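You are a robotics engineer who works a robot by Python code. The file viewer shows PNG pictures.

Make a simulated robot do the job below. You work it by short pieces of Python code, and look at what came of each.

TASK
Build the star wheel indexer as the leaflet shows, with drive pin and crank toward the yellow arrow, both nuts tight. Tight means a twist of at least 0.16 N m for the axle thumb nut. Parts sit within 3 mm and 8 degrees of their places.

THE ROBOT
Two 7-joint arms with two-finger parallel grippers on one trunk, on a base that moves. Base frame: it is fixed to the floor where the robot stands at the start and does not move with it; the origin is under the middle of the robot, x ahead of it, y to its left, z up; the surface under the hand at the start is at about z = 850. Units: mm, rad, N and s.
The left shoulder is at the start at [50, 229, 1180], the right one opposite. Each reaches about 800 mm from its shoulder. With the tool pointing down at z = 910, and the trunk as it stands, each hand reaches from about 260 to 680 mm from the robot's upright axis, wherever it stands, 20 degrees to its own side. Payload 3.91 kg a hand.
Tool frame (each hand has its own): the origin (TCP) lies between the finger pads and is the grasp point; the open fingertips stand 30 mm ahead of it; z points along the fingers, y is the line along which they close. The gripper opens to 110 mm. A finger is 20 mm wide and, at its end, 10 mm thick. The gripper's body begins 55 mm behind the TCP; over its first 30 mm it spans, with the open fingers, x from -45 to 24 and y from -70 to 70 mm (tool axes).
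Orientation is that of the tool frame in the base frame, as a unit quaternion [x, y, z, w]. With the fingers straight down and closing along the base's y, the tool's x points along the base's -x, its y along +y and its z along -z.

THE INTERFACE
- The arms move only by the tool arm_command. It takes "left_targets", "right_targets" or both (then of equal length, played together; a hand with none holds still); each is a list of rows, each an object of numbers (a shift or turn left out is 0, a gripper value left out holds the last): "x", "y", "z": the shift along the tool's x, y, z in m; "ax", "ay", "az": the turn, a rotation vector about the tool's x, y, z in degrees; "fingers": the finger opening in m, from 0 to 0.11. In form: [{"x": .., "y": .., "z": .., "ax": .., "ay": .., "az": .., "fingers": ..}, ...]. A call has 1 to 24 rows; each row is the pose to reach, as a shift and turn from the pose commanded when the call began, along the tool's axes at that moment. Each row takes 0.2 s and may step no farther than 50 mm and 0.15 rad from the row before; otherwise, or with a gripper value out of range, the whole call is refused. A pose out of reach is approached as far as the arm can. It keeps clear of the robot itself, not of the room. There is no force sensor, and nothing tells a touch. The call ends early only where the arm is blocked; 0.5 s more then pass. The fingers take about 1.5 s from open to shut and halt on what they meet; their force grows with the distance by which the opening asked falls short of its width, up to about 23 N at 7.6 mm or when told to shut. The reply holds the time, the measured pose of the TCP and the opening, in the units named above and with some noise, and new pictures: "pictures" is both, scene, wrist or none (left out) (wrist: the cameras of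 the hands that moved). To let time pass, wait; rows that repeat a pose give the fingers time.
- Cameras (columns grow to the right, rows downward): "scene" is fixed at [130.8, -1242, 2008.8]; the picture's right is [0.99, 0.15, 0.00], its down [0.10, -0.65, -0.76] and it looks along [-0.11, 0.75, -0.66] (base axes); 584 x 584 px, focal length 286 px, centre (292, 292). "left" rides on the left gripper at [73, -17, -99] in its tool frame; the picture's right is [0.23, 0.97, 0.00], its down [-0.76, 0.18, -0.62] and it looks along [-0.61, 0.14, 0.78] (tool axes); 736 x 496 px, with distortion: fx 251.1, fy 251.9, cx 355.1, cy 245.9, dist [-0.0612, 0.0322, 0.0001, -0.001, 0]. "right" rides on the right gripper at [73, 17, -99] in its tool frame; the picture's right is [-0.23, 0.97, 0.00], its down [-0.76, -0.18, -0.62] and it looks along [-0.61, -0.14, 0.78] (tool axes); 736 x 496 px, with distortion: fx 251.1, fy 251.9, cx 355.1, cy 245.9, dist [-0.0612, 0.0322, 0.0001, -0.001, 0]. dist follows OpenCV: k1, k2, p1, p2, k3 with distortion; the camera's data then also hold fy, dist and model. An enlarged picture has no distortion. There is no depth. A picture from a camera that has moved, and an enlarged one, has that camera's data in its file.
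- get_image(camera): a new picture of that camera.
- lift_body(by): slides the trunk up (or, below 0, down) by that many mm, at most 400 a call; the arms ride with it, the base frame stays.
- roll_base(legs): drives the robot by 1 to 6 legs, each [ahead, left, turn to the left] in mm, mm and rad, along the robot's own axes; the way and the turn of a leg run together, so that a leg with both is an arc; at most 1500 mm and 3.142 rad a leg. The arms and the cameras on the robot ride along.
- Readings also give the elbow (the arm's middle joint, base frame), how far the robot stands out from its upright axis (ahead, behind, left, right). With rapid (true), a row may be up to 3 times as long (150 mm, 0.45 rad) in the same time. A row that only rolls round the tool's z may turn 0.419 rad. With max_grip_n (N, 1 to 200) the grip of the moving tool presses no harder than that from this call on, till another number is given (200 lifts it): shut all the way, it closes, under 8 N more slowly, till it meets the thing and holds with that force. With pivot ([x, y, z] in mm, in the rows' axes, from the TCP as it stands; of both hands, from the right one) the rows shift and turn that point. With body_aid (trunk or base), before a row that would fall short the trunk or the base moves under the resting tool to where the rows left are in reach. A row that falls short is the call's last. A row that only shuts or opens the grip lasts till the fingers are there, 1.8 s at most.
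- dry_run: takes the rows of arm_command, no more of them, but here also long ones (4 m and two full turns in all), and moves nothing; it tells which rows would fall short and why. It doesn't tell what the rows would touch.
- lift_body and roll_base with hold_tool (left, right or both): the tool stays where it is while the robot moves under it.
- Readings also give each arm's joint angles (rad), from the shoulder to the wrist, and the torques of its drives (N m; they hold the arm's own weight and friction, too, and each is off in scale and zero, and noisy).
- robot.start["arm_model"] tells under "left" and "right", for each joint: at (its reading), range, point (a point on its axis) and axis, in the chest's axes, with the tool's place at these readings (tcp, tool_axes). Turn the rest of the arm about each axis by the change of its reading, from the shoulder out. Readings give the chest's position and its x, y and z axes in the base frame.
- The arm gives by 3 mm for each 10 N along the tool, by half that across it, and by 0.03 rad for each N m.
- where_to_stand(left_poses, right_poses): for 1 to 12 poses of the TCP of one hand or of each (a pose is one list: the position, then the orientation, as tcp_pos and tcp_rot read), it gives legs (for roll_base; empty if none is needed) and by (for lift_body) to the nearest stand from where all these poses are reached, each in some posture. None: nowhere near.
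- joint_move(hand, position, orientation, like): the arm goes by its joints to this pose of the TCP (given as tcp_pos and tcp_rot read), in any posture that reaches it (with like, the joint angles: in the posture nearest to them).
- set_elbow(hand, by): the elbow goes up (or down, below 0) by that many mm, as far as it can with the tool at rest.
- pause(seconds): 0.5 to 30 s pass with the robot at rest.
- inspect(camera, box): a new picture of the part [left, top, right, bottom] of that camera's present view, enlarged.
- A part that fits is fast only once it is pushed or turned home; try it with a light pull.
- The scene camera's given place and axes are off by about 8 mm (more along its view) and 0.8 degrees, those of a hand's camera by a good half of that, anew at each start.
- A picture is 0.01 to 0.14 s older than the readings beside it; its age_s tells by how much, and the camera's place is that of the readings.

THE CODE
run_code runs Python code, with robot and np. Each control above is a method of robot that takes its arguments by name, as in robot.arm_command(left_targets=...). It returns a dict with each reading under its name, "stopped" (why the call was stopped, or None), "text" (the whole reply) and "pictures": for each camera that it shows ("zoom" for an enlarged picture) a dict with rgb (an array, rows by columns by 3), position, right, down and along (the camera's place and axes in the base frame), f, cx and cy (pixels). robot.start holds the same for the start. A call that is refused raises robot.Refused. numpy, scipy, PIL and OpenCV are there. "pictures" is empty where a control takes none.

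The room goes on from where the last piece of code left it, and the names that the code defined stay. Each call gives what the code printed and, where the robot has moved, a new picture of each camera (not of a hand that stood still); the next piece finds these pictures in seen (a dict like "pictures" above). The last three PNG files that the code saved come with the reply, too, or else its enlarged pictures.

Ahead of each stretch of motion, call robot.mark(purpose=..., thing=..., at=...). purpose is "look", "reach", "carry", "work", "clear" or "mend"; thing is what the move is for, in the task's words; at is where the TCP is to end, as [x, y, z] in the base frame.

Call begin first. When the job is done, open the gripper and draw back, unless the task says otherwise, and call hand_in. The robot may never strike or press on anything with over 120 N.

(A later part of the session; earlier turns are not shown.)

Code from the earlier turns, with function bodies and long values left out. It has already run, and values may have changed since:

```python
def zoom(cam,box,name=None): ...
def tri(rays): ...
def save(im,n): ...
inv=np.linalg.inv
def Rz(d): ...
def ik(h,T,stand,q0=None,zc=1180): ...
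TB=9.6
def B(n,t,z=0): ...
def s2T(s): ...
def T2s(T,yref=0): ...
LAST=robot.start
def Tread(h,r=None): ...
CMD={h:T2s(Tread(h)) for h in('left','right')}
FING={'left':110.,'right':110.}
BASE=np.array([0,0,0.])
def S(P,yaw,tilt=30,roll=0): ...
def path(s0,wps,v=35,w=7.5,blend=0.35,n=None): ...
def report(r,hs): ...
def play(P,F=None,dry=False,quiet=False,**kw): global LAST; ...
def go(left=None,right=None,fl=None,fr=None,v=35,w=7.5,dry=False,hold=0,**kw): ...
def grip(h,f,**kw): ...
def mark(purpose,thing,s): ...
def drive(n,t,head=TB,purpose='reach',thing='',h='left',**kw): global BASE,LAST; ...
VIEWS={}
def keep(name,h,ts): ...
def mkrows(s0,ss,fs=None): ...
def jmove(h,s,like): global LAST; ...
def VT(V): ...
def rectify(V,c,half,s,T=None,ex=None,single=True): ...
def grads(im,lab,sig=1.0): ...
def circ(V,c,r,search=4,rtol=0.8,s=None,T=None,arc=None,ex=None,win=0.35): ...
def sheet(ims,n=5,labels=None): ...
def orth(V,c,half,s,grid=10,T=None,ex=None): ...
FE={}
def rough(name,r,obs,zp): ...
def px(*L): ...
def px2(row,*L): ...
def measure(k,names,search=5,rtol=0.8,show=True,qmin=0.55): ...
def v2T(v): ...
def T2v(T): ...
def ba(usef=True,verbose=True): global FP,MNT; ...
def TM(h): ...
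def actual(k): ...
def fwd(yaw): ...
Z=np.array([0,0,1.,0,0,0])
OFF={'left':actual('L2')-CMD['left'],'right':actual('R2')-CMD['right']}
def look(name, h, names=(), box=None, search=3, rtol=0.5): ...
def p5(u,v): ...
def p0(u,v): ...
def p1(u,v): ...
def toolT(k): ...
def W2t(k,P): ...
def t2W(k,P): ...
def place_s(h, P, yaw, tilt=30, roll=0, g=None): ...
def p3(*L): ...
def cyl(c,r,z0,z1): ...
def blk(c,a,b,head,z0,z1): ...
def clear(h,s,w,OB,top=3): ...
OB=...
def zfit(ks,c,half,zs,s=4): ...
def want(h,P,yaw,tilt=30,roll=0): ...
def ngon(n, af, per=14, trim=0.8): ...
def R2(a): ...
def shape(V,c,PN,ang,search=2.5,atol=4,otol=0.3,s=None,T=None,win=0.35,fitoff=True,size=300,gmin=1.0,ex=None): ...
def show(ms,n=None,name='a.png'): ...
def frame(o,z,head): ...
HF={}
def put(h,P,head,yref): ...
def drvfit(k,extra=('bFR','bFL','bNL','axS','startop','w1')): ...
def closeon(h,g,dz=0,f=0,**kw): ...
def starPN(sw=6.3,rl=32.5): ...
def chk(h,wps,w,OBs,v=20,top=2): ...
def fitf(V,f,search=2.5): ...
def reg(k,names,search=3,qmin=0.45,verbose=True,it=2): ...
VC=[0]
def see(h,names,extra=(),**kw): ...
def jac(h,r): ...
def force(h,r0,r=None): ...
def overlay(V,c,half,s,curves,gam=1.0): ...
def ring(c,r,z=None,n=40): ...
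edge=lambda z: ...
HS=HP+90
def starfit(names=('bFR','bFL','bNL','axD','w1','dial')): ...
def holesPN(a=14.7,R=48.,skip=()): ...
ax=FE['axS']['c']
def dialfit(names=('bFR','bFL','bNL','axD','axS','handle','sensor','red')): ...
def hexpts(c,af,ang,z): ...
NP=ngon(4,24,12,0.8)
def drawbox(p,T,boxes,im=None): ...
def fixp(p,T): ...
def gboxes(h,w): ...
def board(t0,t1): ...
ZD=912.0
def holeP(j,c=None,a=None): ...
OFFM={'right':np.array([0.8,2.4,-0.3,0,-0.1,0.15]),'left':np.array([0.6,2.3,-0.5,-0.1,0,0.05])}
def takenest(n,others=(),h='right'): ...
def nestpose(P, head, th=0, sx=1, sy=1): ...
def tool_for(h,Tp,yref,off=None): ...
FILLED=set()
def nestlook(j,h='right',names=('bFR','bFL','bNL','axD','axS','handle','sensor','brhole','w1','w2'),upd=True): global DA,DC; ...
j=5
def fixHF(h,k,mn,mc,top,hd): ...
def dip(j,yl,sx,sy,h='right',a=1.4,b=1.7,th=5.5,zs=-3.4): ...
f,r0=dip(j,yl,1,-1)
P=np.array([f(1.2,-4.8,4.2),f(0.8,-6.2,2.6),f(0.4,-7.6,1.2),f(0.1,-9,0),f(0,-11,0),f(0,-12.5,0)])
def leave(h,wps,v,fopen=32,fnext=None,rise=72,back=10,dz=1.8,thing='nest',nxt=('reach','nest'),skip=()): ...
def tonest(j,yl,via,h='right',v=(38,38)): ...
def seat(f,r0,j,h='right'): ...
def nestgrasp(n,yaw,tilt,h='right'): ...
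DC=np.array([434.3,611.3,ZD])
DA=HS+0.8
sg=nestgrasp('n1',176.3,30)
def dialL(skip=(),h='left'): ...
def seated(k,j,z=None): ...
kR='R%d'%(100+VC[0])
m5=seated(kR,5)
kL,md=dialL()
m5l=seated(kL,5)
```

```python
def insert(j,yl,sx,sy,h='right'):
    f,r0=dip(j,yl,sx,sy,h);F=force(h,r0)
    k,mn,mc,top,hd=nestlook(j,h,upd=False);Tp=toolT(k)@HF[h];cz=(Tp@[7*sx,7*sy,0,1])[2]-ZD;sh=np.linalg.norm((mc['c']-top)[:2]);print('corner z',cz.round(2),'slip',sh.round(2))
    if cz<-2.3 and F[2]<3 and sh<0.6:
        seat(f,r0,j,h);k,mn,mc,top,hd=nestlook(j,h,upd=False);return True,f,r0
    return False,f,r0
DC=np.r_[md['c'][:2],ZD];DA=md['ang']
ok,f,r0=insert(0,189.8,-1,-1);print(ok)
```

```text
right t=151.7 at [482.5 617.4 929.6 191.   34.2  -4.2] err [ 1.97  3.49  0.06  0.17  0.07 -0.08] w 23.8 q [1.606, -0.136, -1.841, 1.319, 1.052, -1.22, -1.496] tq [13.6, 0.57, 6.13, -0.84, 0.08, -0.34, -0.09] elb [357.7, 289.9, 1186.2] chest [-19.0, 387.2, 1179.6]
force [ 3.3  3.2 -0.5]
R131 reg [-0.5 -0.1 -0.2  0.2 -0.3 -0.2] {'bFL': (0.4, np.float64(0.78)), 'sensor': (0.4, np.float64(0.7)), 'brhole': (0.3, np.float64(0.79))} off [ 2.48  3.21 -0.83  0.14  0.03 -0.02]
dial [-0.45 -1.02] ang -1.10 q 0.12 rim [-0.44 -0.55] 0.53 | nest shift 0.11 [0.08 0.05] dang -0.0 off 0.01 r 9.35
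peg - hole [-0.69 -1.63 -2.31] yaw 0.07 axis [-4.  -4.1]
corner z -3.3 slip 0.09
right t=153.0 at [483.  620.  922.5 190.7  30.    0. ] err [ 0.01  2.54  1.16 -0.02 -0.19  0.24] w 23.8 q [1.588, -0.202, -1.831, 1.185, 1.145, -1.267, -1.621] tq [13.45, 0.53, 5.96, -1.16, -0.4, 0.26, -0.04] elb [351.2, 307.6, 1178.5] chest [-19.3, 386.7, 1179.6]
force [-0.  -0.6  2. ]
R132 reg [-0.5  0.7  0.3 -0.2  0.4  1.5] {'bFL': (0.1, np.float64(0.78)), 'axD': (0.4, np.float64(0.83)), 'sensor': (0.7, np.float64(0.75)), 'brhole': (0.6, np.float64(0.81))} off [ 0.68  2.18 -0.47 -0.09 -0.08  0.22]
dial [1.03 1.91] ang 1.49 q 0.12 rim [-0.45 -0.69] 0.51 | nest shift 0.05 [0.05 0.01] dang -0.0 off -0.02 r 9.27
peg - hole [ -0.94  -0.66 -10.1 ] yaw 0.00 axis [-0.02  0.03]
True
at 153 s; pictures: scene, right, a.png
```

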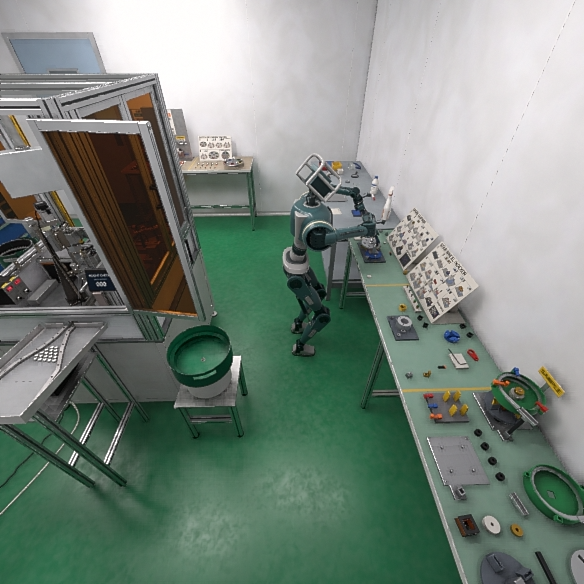

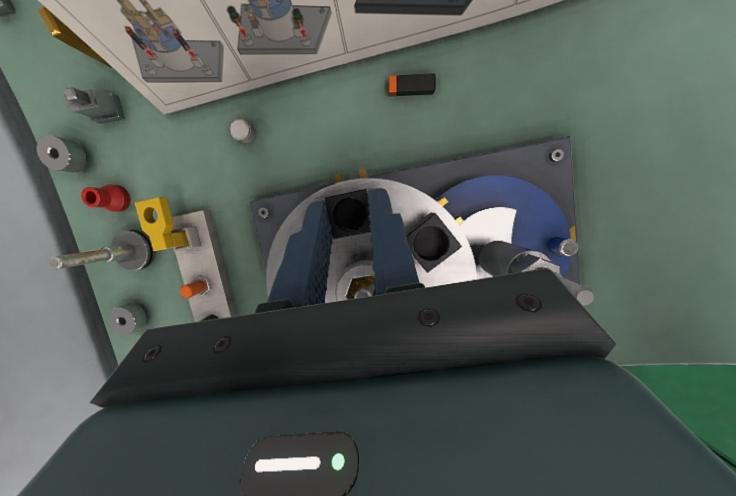

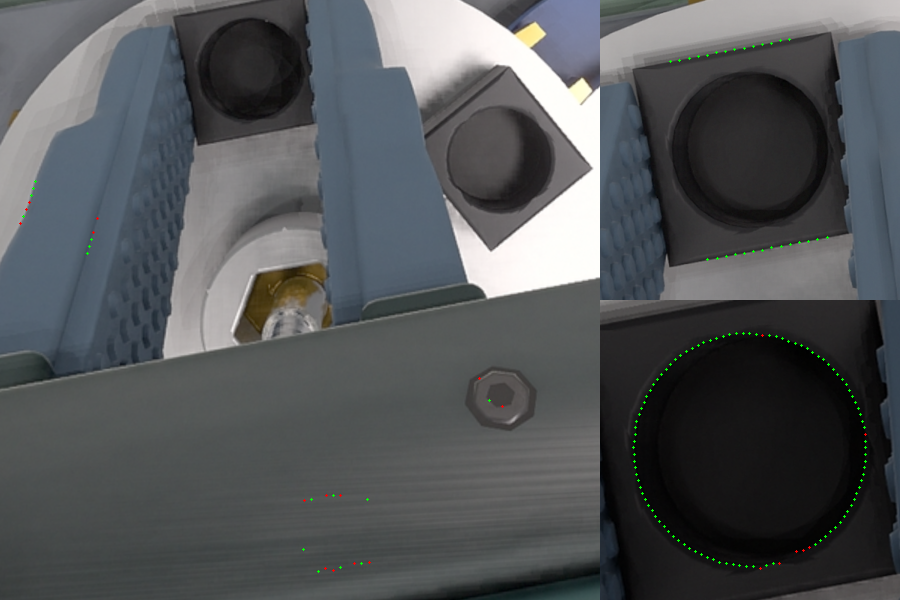

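```python
_play=play
def play(P,F=None,dry=False,quiet=False,**kw):
    N=len(next(iter(P.values())))
    if not dry and N>14:
        idx=np.unique(np.linspace(0,N-1,min(N,24)).round().astype(int))
        r=robot.dry_run(**{h+'_targets':mkrows(CMD[h],P[h][idx]) for h in P})
        if 'every row is in reach' not in r['text']: raise RuntimeError(r['text'])
    return _play(P,F,dry,quiet,**kw)
FILLED.add(0)
sg=nestgrasp('n3',139.7,30);sg[2]-=1.0
leave('right',[S([500,440,1000],185,30),S([620,10,950],143,30),sg+35*Z,sg],[38,40,30,10],fnext=36,skip=('n3','h0'))
k=takenest('n3',['n4','gb1'])
kL,md=dialL();DC=np.r_[md['c'][:2],ZD];DA=md['ang'];m0=seated(kL,0);m5=seated(kL,5)
save(np.hstack([md['dbg'],np.vstack([m0['dbg'],m5['dbg']])]),'b.png')
tonest(1,249.8,[S([600,60,965],155,30),S([500,470,1005],220,30),S([462,625,1000],246,30)],v=(38,40,35))
```

```text
clearance [((19.6, 'n4', 'tip1'), 26), ((19.6, 'n4', 'tip1'), 27), ((21.3, 'n4', 'tip1'), 25)] 28
right t=160.1 at [666.3 -69.6 863.7 139.3  30.2   0.2] err [-0.73  2.55 -0.42 -0.37  0.14  0.32] w 35.5 q [1.518, 0.965, -1.962, 1.009, 1.265, -0.916, -1.976] tq [13.26, 0.64, 5.64, -2.25, -0.45, 0.31, -0.01] elb [304.1, -31.9, 1162.0] chest [-20.7, 387.3, 1180.1]
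R133 reg [-0.4  0.7 -0.2  0.4 -0.1  0.1] {'n3': (0.3, np.float64(0.79)), 'n4': (0.3, np.float64(0.92))} off [-0.2   2.53  0.13 -0.29  0.03  0.28]
n3 pocket r 9.26 ang 49.7 g [ 1.35 -0.52 21.46] tip z 864.2
right t=160.8 at [666.3 -69.5 863.6 139.5  30.2   0.2] err [-1.06  2.28 -0.52 -0.23  0.12  0.36] w 23.4 q [1.518, 0.965, -1.962, 1.009, 1.265, -0.916, -1.976] tq [13.32, 0.47, 5.38, -2.44, -0.37, 0.24, -0.04] elb [304.1, -31.9, 1162.0] chest [-20.7, 387.3, 1180.1]
dial by left [-0.46 -0.45] ang 0.08 q 1.00
nest 0 r 47.39 head 0.86 own 0.68 off -0.02 q 0.73
nest 5 r 46.89 head 0.26 own -0.36 off -0.16 q 0.77
clearance [((13.4, 'h0', 'tip1'), 27), ((15.1, 'h0', 'tip1'), 26)] part 33.6 28
right t=167.3 at [452.2 657.6 934.  249.7  30.2   0.1] err [ 1.17  1.1  -1.07 -0.08 -0.06  0.12] w 23.3 q [1.571, -0.038, -1.752, 1.269, 1.449, -0.894, -2.794] tq [14.68, 0.56, 7.35, -1.67, -0.13, 0.59, -0.08] elb [369.5, 262.1, 1177.7] chest [-20.3, 386.9, 1179.0]
R135 reg [ 0.2 -0.  -0.8 -0.  -0.9  0.9] {'bFL': (0.5, np.float64(0.8)), 'bNL': (0.3, np.float64(0.73)), 'handle': (0.7, np.float64(0.91)), 'sensor': (0.7, np.float64(1.0)), 'brhole': (1.0, np.float64(0.99)), 'w2': (0.4, np.float64(0.97))} off [ 1.62  0.56 -1.33 -0.15 -0.02  0.13]
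dial [0.9  1.23] ang 4.09 q 0.09 rim [-0.43 -0.52] 0.55 | nest shift 0.08 [0.06 0.08] dang 0.2 off -0.12 r 9.27
peg - hole [-1.42 -1.4   5.96] yaw -0.25 axis [-0.08 -0.02]
at 167 s; pictures: scene, right, b.png, a.png
```

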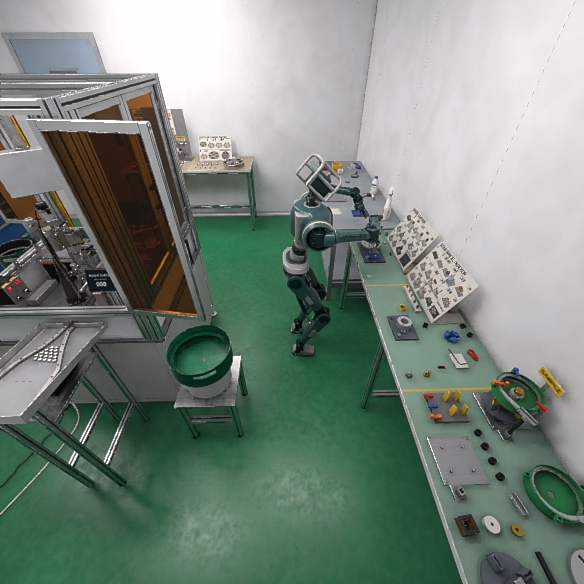

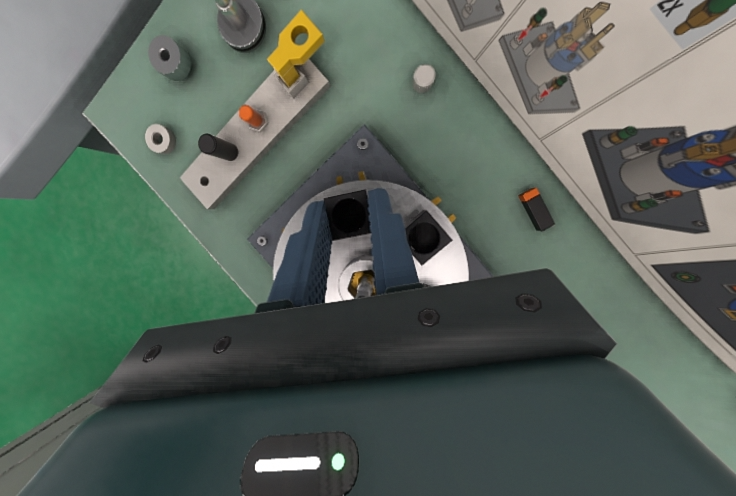

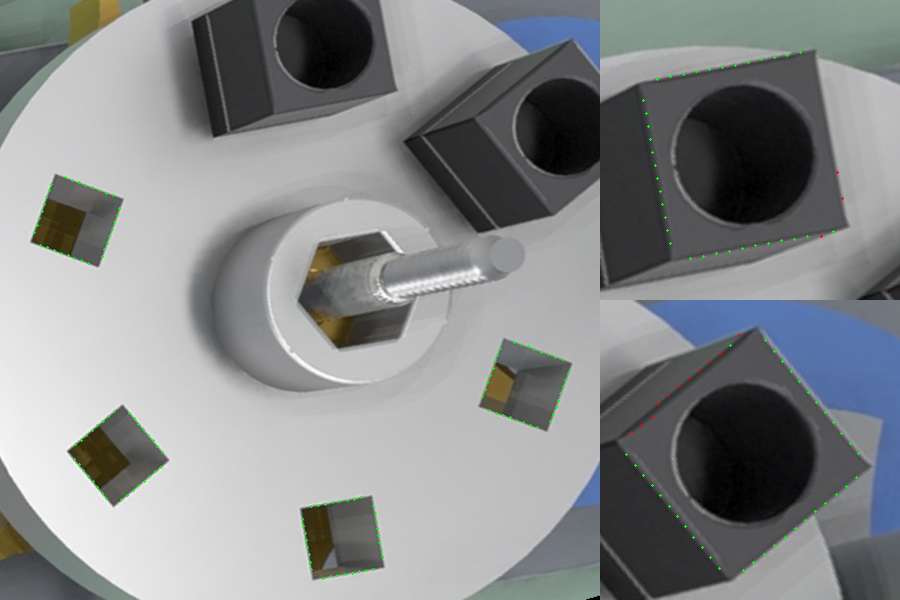

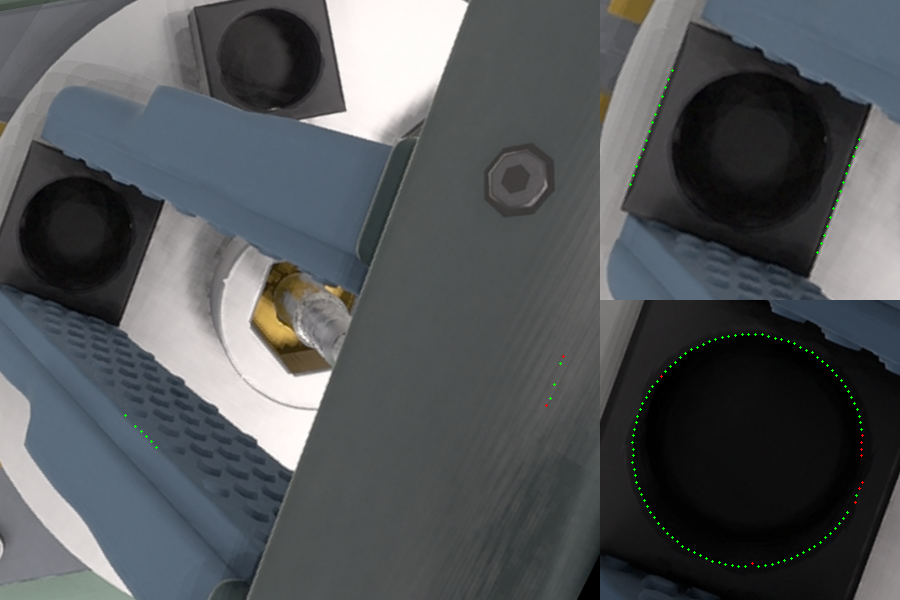

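```python
ok,f,r0=insert(1,249.8,1,1);print(ok)
if ok:
    FILLED.add(1)
    sg=nestgrasp('n4',156.3+15,30);sg[2]-=0.5
    leave('right',[S([490,440,1005],215,30),S([630,-50,950],175,30),sg+35*Z,sg],[38,40,30,10],fnext=42,skip=('n4','h1'))
    k=takenest('n4',['gb2'])
    k,V=see('right',['gb2'],[dict(c=FE['n4']['c'],r=18)]);m=circ(V,FE['n4']['c'],9.2,3,0.2);m2=shape(V,m['c'],NP,FE['n4']['a']+7,0.8,10,0.2);print(m['c']-FE['n4']['c'],m2['ang'],actual(k)[3]-180,m2['q'])
    save(V['ts'][0]['rgb'],'b.png')
```

```text
right t=169.1 at [451.6 661.  924.5 249.7  25.8   3.8] err [ 2.65  0.11 -1.36 -0.38 -0.45 -0.05] w 23.3 q [1.58, -0.119, -1.778, 1.19, 1.443, -0.967, -2.803] tq [14.39, -1.55, 7.21, -0.8, -0.16, 1.25, 0.01] elb [360.1, 285.7, 1177.9] chest [-20.2, 386.6, 1178.9]
force [-0.3 -4.3  2.5]
R136 reg [ 0.5  0.5  0.9 -0.5  0.   1.5] {'bFL': (0.4, np.float64(0.82)), 'bNL': (0.3, np.float64(0.73)), 'handle': (0.9, np.float64(0.95)), 'sensor': (0.7, np.float64(0.99)), 'brhole': (0.7, np.float64(0.91)), 'w2': (0.4, np.float64(0.97))} off [ 2.57  0.63 -2.15 -0.37 -0.38 -0.1 ]
dial [-0.3   1.19] ang 1.94 q 0.11 rim [-0.07  0.58] 0.57 | nest shift -0.04 [ 0.   -0.05] dang 0.2 off -0.07 r 9.22
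peg - hole [ 1.31  0.26 -3.77] yaw -0.43 axis [4.19 3.65]
corner z -4.72 slip 0.05
right t=170.5 at [452.6 659.6 919.2 249.9  29.9   0.3] err [ 1.92  2.27  1.26 -0.04 -0.25  0.29] w 23.3 q [1.536, -0.058, -1.759, 1.237, 1.429, -0.883, -2.806] tq [14.08, -1.38, 6.61, -1.19, -0.05, 0.71, 0.09] elb [365.5, 265.0, 1165.5] chest [-20.5, 386.7, 1179.0]
force [ 0.3 -2.2  2.7]
R137 reg [ 1.  -0.3 -0.8 -0.   0.2  0.6] {'bFL': (0.7, np.float64(0.77)), 'bNL': (0.4, np.float64(0.8)), 'handle': (0.7, np.float64(0.83)), 'sensor': (0.4, np.float64(1.0)), 'brhole': (1.0, np.float64(0.97)), 'w2': (0.1, np.float64(0.96))} off [ 0.7   3.09 -0.23 -0.05 -0.24  0.17]
dial [-1.29 -1.57] ang 1.10 q 0.16 rim [-0.04  0.46] 0.54 | nest shift 0.03 [-0.01 -0.02] dang 0.1 off -0.10 r 9.26
peg - hole [  1.29   1.02 -10.  ] yaw 0.02 axis [0.18 0.03]
True
clearance [((21.9, 'gplate', 'box'), 30), ((24.9, 'gplate', 'box'), 29), ((27.6, 'axD', 'tip-1'), 7)] 31
Traceback (most recent call last):
  File "code83", line 5, in <module>
    leave('right',[S([490,440,1005],215,30),S([630,-50,950],175,30),sg+35*Z,sg],[38,40,30,10],fnext=42,skip=('n4','h1'))
    ~~~~~^^^^^^^^^^^^^^^^^^^^^^^^^^^^^^^^^^^^^^^^^^^^^^^^^^^^^^^^^^^^^^^^^^^^^^^^^^^^^^^^^^^^^^^^^^^^^^^^^^^^^^^^^^^^^^^
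  File "code79", line 7, in leave
    mark(nxt[0],nxt[1],W[-1]);play({h:P},{h:[None]*(len(P)//2)+[fnext]*(len(P)-len(P)//2)} if fnext else None)
                              ~~~~^^^^^^^^^^^^^^^^^^^^^^^^^^^^^^^^^^^^^^^^^^^^^^^^^^^^^^^^^^^^^^^^^^^^^^^^^^^^
  File "code82", line 8, in play
    if 'every row is in reach' not in r['text']: raise RuntimeError(r['text'])
                                                 ^^^^^^^^^^^^^^^^^^^^^^^^^^^^^
RuntimeError: right hand would fall short: row 21, 22, 23, 24 (row 21: joint 7 at its end (1 is at the shoulder); short by 9.0 mm and 0.0 rad; another posture of the arm reaches the last pose; with body_aid the robot looks for a place from which the rows are in reach)
at 171 s; pictures: scene, right, a.png
```

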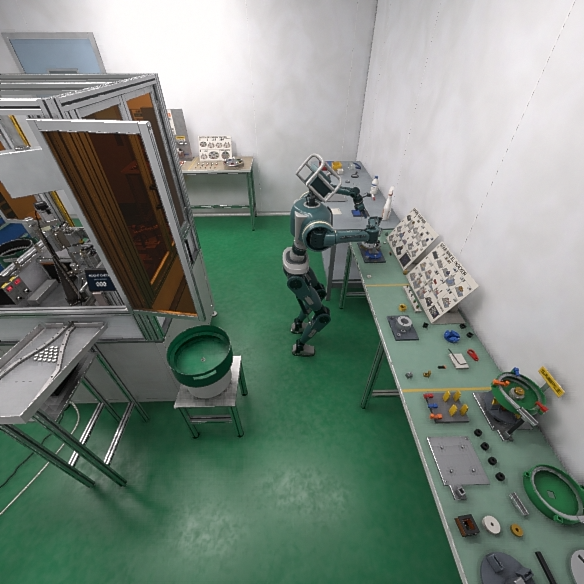

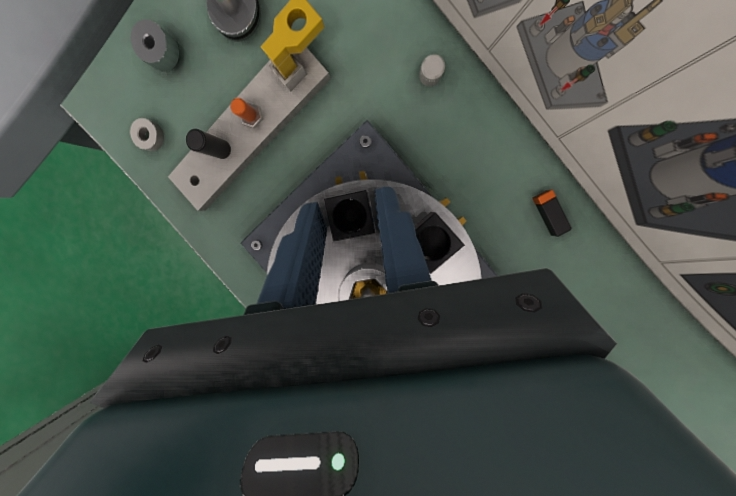

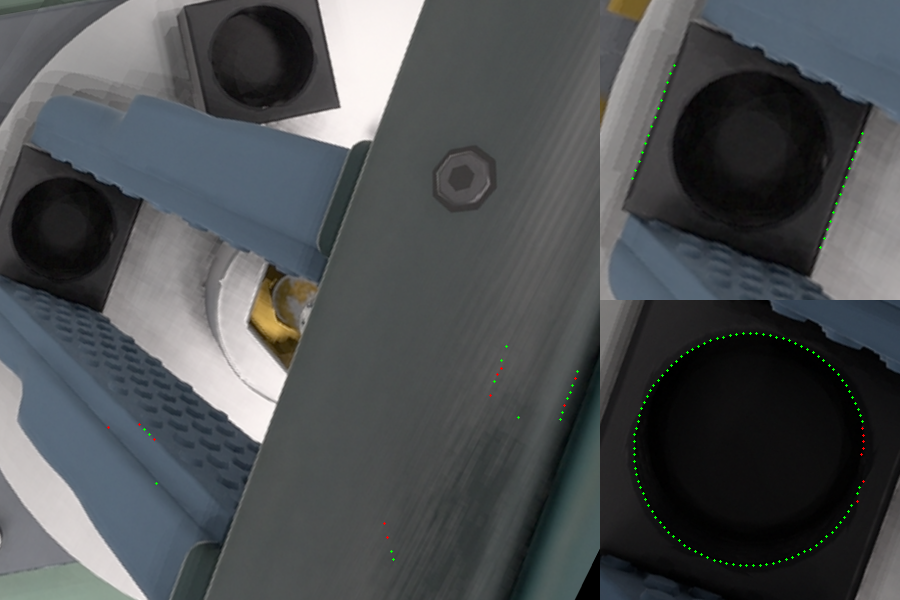

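```python
def onward(h,wps,v,fnext=None,rise=72,back=10,nxt=('reach','nest'),skip=()):
    s0=CMD[h].copy();up=s0+rise*Z;up[:3]-=back*fwd(s0[3]);W=[s0+20*Z,up]+list(wps);OFF[h]=OFFM[h].copy();fo=FING[h]
    P=path(CMD[h],W,[12,30]+list(v));O={k:x for k,x in OB.items() if k not in skip and (k[0]!='h' or k=='handle' or int(k[1]) in FILLED)}
    cl=sorted((clear(h,s+OFF[h],fo if i<len(P)//2 or not fnext else fnext,O,1)[0],i) for i,s in enumerate(P) if i>1);print('clearance',cl[:3],len(P));assert cl[0][0][0]>1.5
    mark(nxt[0],nxt[1],W[-1]);play({h:P},{h:[None]*(len(P)//2)+[fnext]*(len(P)-len(P)//2)} if fnext else None)
sg=nestgrasp('n4',156.3-15,30);sg[2]-=0.5
onward('right',[S([490,440,1005],210,30),S([630,-50,950],147,30),sg+35*Z,sg],[38,40,30,10],fnext=42,skip=('n4','h1'))
k=takenest('n4',['gb2'])
k,V=see('right',['gb2'],[dict(c=FE['n4']['c'],r=18)]);m=circ(V,FE['n4']['c'],9.2,3,0.2);m2=shape(V,m['c'],NP,FE['n4']['a']-7,0.8,10,0.2);print(m['c']-FE['n4']['c'],m2['ang'],actual(k)[3]-180,m2['q'])
save(V['ts'][0]['rgb'],'b.png')
```

```text
clearance [((21.5, 'leaflet', 'tip-1'), 30), ((22.9, 'leaflet', 'tip-1'), 29), ((27.0, 'leaflet', 'tip-1'), 28)] 31
right t=178.3 at [ 684.8 -121.   865.5  141.5   30.4    0.1] err [0.3  3.41 0.92 0.19 0.27 0.23] w 41.8 q [1.466, 0.911, -1.93, 0.721, 1.457, -0.838, -2.297] tq [13.88, 1.11, 4.5, -2.77, -0.32, 0.44, -0.02] elb [316.1, -20.0, 1150.4] chest [-19.8, 387.0, 1177.8]
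R138 reg [-0.7  1.2 -0.1 -0.3 -0.5  0.1] {'n4': (0.2, np.float64(0.86))} off [0.08 3.78 0.47 0.23 0.27 0.3 ]
n4 pocket r 9.238 ang -23.6 g [ 1.44  0.65 22.47] tip z 865.1
right t=179.2 at [ 686.3 -121.6  866.1  141.2   30.4    0. ] err [ 2.18  3.29  1.52 -0.05  0.28  0.16] w 23.9 q [1.466, 0.909, -1.929, 0.716, 1.457, -0.84, -2.293] tq [13.51, 1.89, 4.13, -2.36, -0.32, 0.33, 0.02] elb [318.7, -20.2, 1149.6] chest [-19.9, 387.1, 1177.8]
R139 reg [ 0.9  3.2 -0.4 -0.4 -0.   0.4] {'gb2': (0.3, np.float64(0.67))} off [ 0.68  3.72  1.21 -0.04  0.25  0.26]
[ 2.28622395 -1.32524658  0.        ] -39.24679322399204 -38.73996216440409 0.6666666666666666
at 179 s; pictures: scene, right, b.png
```

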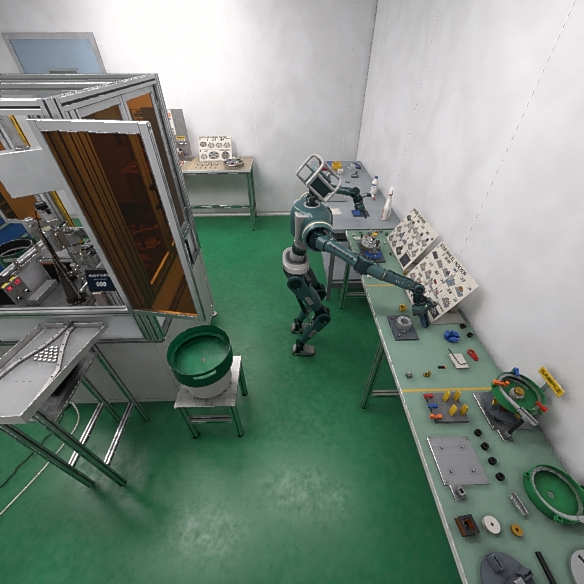

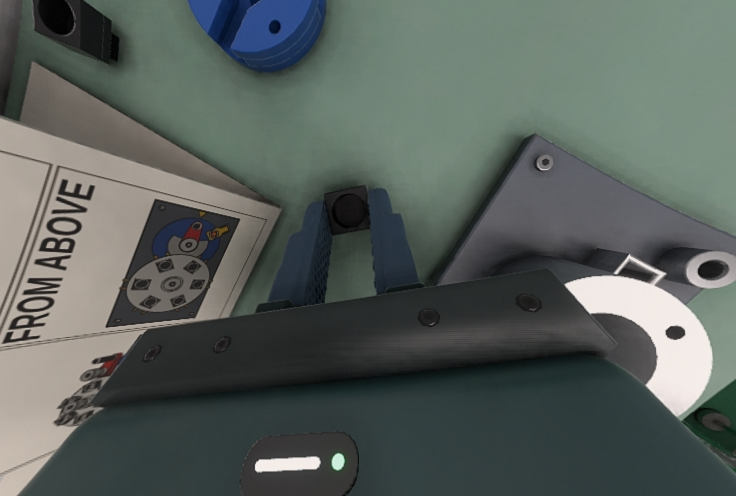

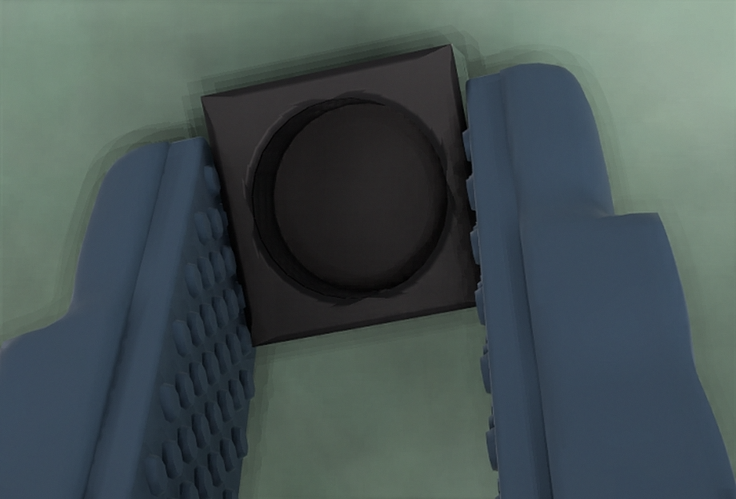

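```python
HF['right']=inv(toolT(k))@frame(m['c']-[0,0,23.8],[0,0,1],actual(k)[3]+180);HF['right'][1,3]=0
kL,md=dialL();DC=np.r_[md['c'][:2],ZD];DA=md['ang'];m1=seated(kL,1);m0=seated(kL,0)
save(np.hstack([md['dbg'],np.vstack([m0['dbg'],m1['dbg']])]),'b.png')
tonest(4,159.8,[S([610,0,965],146,30),S([450,440,1005],158,30),S([420,555,1005],160,30)],v=(38,40,35))
```

```text
dial by left [-0.12  0.35] ang 1.44 q 1.00
nest 1 r 48.49 head 1.92 own 0.42 off -0.25 q 1.00
nest 0 r 47.38 head 2.34 own 1.98 off -0.07 q 0.71
clearance [((10.6, 'dial', 'tip-1'), 27), ((13.2, 'dial', 'tip-1'), 26)] part 34.8 28
right t=185.7 at [419.9 567.1 936.1 159.6  30.4   0.1] err [ 1.1   3.35 -0.49 -0.22 -0.05  0.1 ] w 23.8 q [1.655, -0.236, -1.84, 1.354, 1.262, -1.597, -0.986] tq [12.88, 1.44, 6.37, -1.72, -0.52, -0.16, 0.05] elb [346.3, 314.7, 1199.4] chest [-19.6, 388.0, 1181.2]
R141 reg [ 0.2 -0.3 -0.  -0.1 -0.2  1.2] {'bFR': (0.1, np.float64(0.92)), 'axD': (0.3, np.float64(0.97)), 'brhole': (0.3, np.float64(0.79))} off [ 0.89  3.46 -1.36 -0.13  0.08  0.09]
dial [-0.07  0.19] ang 1.38 q 0.62 rim [-0.2   0.18] 0.54 | nest shift -0.06 [-0.01  0.1 ] dang -0.4 off -0.10 r 9.23
peg - hole [-0.29  1.18  5.94] yaw -1.53 axis [-0.18 -0.06]
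at 186 s; pictures: scene, right, b.png, a.png
```

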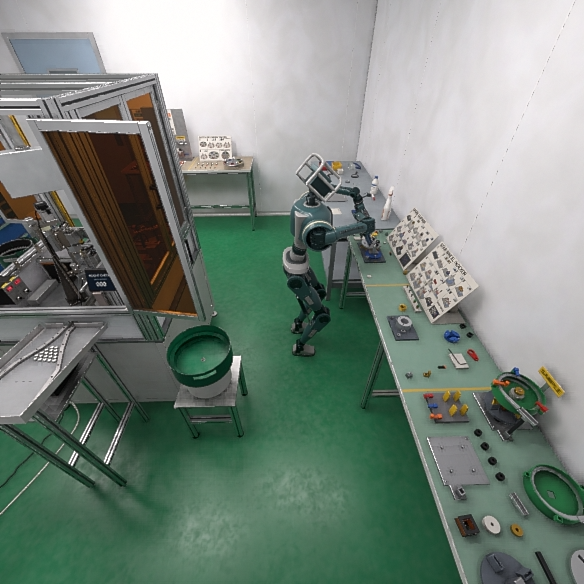

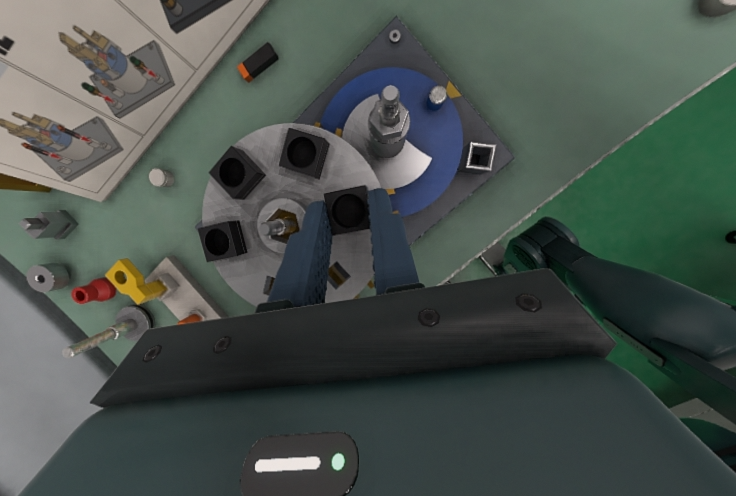

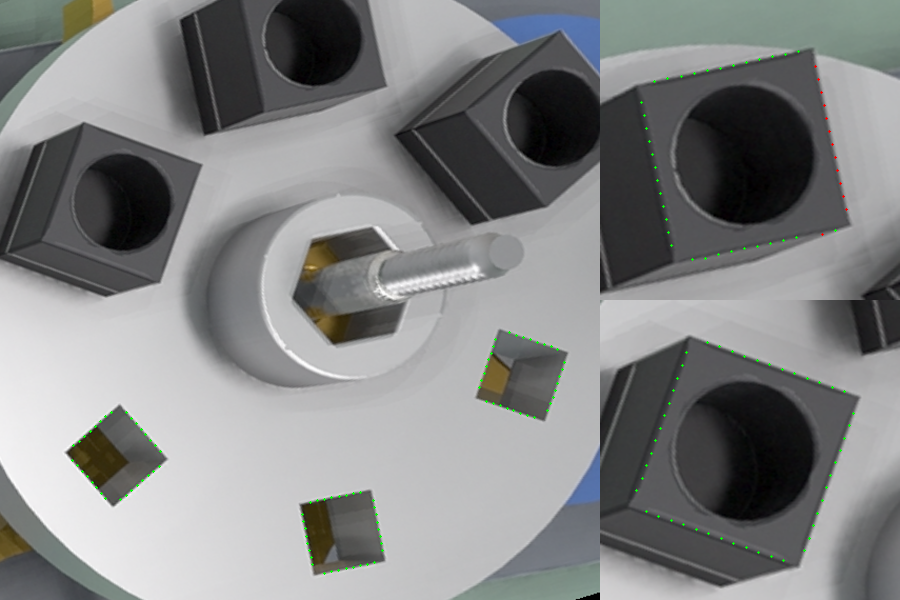

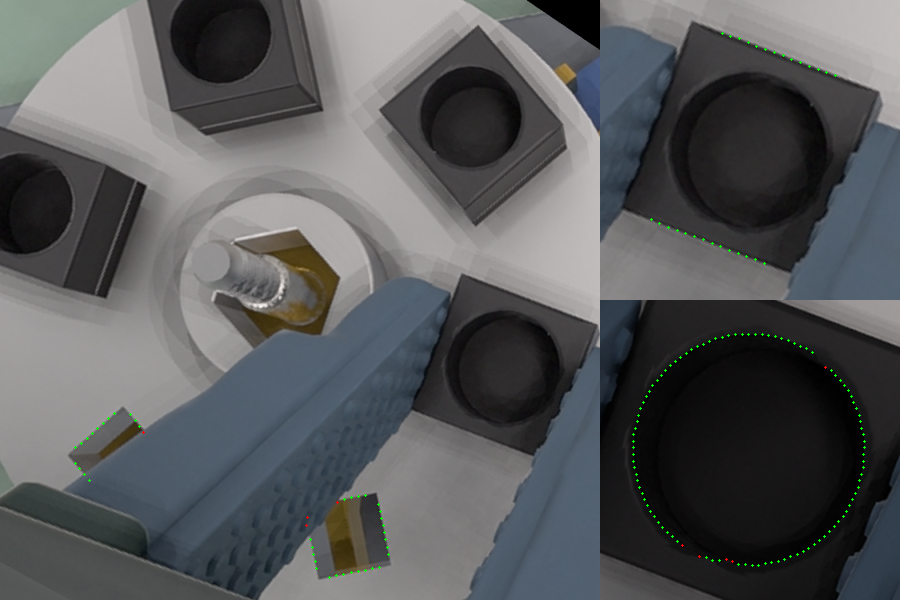

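```python
ok,f,r0=insert(4,159.8,-1,-1);print(ok)
def RF(x,y,z): return np.r_[BASE[:2],0]+Rz(BASE[2])@np.array([x,y,z],float)
if ok:
    FILLED.add(4)
    TRAV=S(RF(490,-200,1005),BASE[2]+188.5,38)
    leave('right',[S([430,440,1008],172,32),TRAV],[35,38],fnext=36,skip=('h4',),nxt=('clear','nest'),rise=80)
    kL,md=dialL();DC=np.r_[md['c'][:2],ZD];DA=md['ang'];m1=seated(kL,4);m0=seated(kL,5)
    save(np.hstack([md['dbg'],np.vstack([m0['dbg'],m1['dbg']])]),'b.png')
```

```text
right t=187.5 at [416.5 564.4 928.2 161.5  34.3  -4.1] err [ 1.38  3.26  0.53  0.09  0.01 -0.15] w 23.8 q [1.669, -0.218, -1.894, 1.463, 1.183, -1.552, -0.873] tq [12.63, 0.55, 5.6, -1.6, 0.12, -0.82, -0.14] elb [347.7, 309.8, 1206.6] chest [-19.4, 388.3, 1181.6]
force [ 1.9  3.6 -0.3]
R142 reg [-1.3  0.5  0.3 -0.8  0.7  1.1] {'bFR': (0.8, np.float64(0.97)), 'axD': (0.3, np.float64(0.98)), 'axS': (0.8, np.float64(0.98)), 'brhole': (0.5, np.float64(0.79))} off [ 1.74  3.48 -0.14 -0.03  0.01 -0.18]
dial [-0.42 -0.74] ang 0.74 q 0.67 rim [-0.56 -0.67] 0.52 | nest shift 0.07 [0.02 0.1 ] dang -0.5 off -0.04 r 9.35
peg - hole [-1.06 -0.83 -1.76] yaw -0.12 axis [-3.89 -4.2 ]
corner z -2.75 slip 0.11
right t=188.8 at [420.6 565.3 920.4 161.1  30.6   0.2] err [ 1.85  2.31  0.84 -0.18  0.25  0.21] w 23.8 q [1.641, -0.234, -1.878, 1.365, 1.25, -1.555, -0.986] tq [12.04, 0.72, 5.32, -1.38, -0.35, -0.34, 0.02] elb [347.0, 317.2, 1198.9] chest [-19.8, 387.9, 1181.6]
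force [-0.2  1.3  2.1]
R143 reg [-0.7  0.1  1.1  0.4  0.2  0.2] {'bFR': (0.5, np.float64(0.88)), 'axD': (0.4, np.float64(0.97)), 'axS': (0.4, np.float64(0.9)), 'brhole': (0.5, np.float64(0.76))} off [ 1.29  2.27  0.14 -0.12  0.27  0.19]
dial [-0.13 -0.64] ang 1.58 q 0.64 rim [-0.33 -0.6 ] 0.48 | nest shift 0.02 [0.04 0.01] dang -0.5 off -0.10 r 9.23
peg - hole [ 0.72 -0.5  -9.63] yaw -0.05 axis [-0.28  0.07]
True
clearance [((18.3, 'axS', 'tip-1'), 2), ((35.0, 'axS', 'tip-1'), 3), ((41.1, 'axD', 'tip-1'), 6)] 14
right t=192.8 at [ 494.8  282.7 1005.1  199.4   37.6    0.2] err [-2.25  3.34  0.14  0.19 -0.39  0.16] w 35.5 q [1.895, 1.019, -1.95, 2.232, 1.014, -1.101, -1.908] tq [10.31, -1.94, 7.0, -1.81, -0.4, 0.23, 0.04] elb [287.7, -48.2, 1231.6] chest [-20.7, 388.5, 1181.7]
dial by left [-0.21 -0.36] ang 1.63 q 1.00
nest 4 r 47.15 head 1.52 own 1.02 off -0.28 q 0.98
nest 5 r 46.87 head 1.85 own 1.05 off -0.15 q 0.75
at 193 s; pictures: scene, right, a.png, b.png
```

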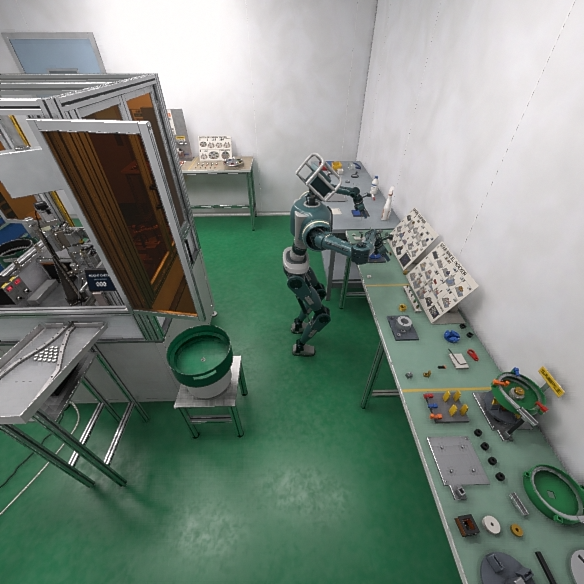

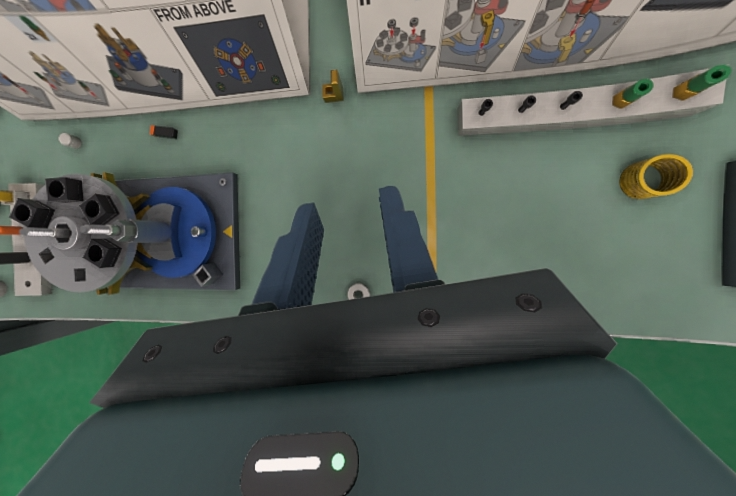

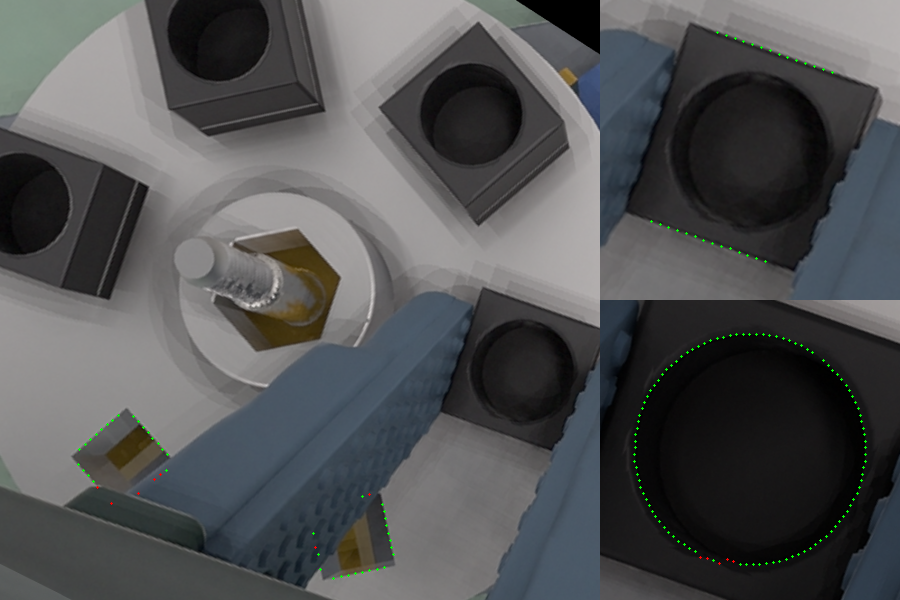

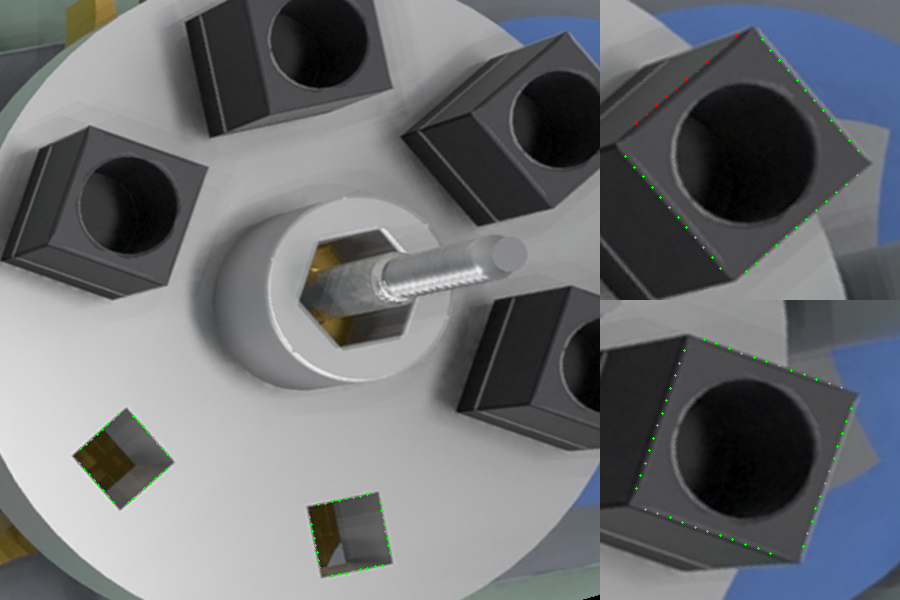

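```python
q0=LAST['right_joint angles']
for n,yp,tl in(('n6',223.1,42),('n5',217,45)):
    s=nestgrasp(n,yp,tl)
    for nn,tt,hh in((85,-330,25),(90,-250,25),(90,-200,25),(95,-150,30),(95,-250,15),(100,-300,10)):
        print(n,nn,tt,hh,ik('right',s2T(s),(*B(nn,tt)[:2],TB+hh),q0))
```

```text
n6 85 -330 25 (array([ 1.43,  0.68, -1.86,  1.05,  1.35, -0.49, -2.69]), 0.0, array([ 618., -477., 1140.]))
n6 90 -250 25 (array([ 1.53,  0.86, -2.04,  1.18,  1.51, -0.38, -2.82]), 0.0, array([ 606., -453., 1163.]))
n6 90 -200 25 (array([ 1.46,  0.98, -1.91,  1.2 ,  1.57, -0.41, -3.  ]), 1.0, array([ 587., -441., 1152.]))
n6 95 -150 30 (array([ 1.57,  1.23, -2.08,  1.34,  1.57, -0.34, -3.  ]), 7.9, array([ 578., -420., 1170.]))
n6 95 -250 15 (array([ 1.42,  0.58, -1.84,  0.97,  1.57, -0.47, -3.  ]), 1.4, array([ 582., -447., 1134.]))
n6 100 -300 10 (array([ 1.4 ,  0.3 , -1.82,  0.77,  1.57, -0.51, -3.  ]), 3.3, array([ 577., -449., 1124.]))
n5 85 -330 25 (array([ 1.47,  0.52, -1.96,  1.04,  1.03, -0.52, -2.18]), 0.0, array([ 616., -429., 1144.]))
n5 90 -250 25 (array([ 1.51,  0.75, -2.02,  1.23,  0.98, -0.46, -2.17]), 0.0, array([ 610., -418., 1157.]))
n5 90 -200 25 (array([ 1.54,  0.86, -2.06,  1.29,  1.02, -0.4 , -2.24]), 0.0, array([ 597., -405., 1163.]))
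n5 95 -150 30 (array([ 1.6 ,  1.13, -2.14,  1.43,  0.98, -0.35, -2.26]), 0.0, array([ 591., -393., 1174.]))
n5 95 -250 15 (array([ 1.45,  0.46, -1.93,  1.01,  1.17, -0.46, -2.42]), 0.0, array([ 584., -410., 1139.]))
n5 100 -300 10 (array([ 1.38,  0.17, -1.83,  0.74,  1.25, -0.51, -2.58]), 0.0, array([ 568., -407., 1118.]))
at 193 s; pictures: none, as the robot has not moved
```

```python
s=nestgrasp('n6',223.1,42)
for nn,tt,hh in((100,-330,30),(100,-400,25),(100,-280,30),(100,-280,35),(100,-230,35),(105,-330,22)):
    print(nn,tt,hh,ik('right',s2T(s),(*B(nn,tt)[:2],TB+hh),q0),ik('right',s2T(s+70*Z),(*B(nn,tt)[:2],TB+hh),q0)[0])
```

```text
100 -330 30 (array([ 1.53,  0.85, -2.02,  1.26,  1.18, -0.45, -2.42]), 0.0, array([ 647., -485., 1162.])) [ 1.64  0.92 -1.95  1.36  1.27 -0.61 -2.52]
100 -400 25 (array([ 1.44,  0.52, -1.89,  1.  ,  1.25, -0.53, -2.51]), 0.0, array([ 641., -494., 1139.])) [ 1.56  0.58 -1.85  1.1   1.29 -0.66 -2.54]
100 -280 30 (array([ 1.55,  0.97, -2.04,  1.32,  1.25, -0.41, -2.54]), 0.0, array([ 632., -473., 1166.])) [ 1.66  1.04 -1.96  1.41  1.32 -0.58 -2.64]
100 -280 35 (array([ 1.6 ,  1.11, -2.11,  1.41,  1.17, -0.39, -2.45]), 0.0, array([ 640., -473., 1174.])) [ 1.71  1.19 -2.01  1.49  1.28 -0.58 -2.6 ]
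100 -230 35 (array([ 1.6 ,  1.23, -2.11,  1.42,  1.31, -0.36, -2.66]), 0.0, array([ 620., -458., 1173.])) [ 1.77  1.31 -2.07  1.51  1.38 -0.55 -2.76]
105 -330 22 (array([ 1.46,  0.63, -1.91,  1.11,  1.28, -0.49, -2.59]), 0.0, array([ 630., -483., 1145.])) [ 1.57  0.69 -1.85  1.21  1.33 -0.63 -2.63]
at 193 s; pictures: none, as the robot has not moved
```

```python
def rebase(hs=('left','right')):
    for h in hs:
        rd=T2s(Tread(h),CMD[h][3]);CMD[h][:3]=rd[:3]-OFF[h][:3]
r=drive(100,-300,TB+30,thing='nest',h='right');rebase()
FE['crhole']=dict(c=np.array([883,-302,860.]),r=4.2)
k,V=see('right',['gb2','gb1','ghous','n5','n6'],[dict(c=np.array([875,-280,860.]),r=40)],qmin=0.6)
save(orth(V,[850,-190,872.3],150,3,20),'a.png')
```

```text
base [ 143.9       -256.          39.9924541] [  99.19203058 -276.41300814    0.        ]
left t=198.9 at [ 289.8  320.5 1008.3 -142.8   30.2    0. ] err [-1.44 -0.86 -1.73 -0.07  0.21  0.02] w 18.5 q [1.456, 1.374, -1.386, 2.07, 1.258, -1.225, -2.452] tq [8.39, 1.02, 5.16, -0.01, -0.33, 0.38, -0.05] elb [-97.1, 234.5, 1175.8] chest [144.0, -255.8, 1182.1]
right t=198.9 at [ 644.3  -92.7 1004.7  228.6   37.7    0.1] err [-3.57  1.64 -0.33  0.15 -0.28  0.15] w 35.5 q [1.895, 1.018, -1.95, 2.232, 1.014, -1.103, -1.906] tq [10.24, -1.73, 6.77, -1.48, -0.51, 0.26, -0.05] elb [622.9, -481.3, 1232.7] chest [144.0, -255.8, 1182.1]
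R145 reg [-0.7  0.6 -1.9 -0.3 -0.4  0.9] {'gb1': (0.5, np.float64(0.65)), 'n5': (0.3, np.float64(1.0)), 'n6': (0.6, np.float64(1.0))} off [ 0.2   1.96 -0.58  0.06 -0.28  0.19]
at 199 s; pictures: scene, right, left, a.png
```

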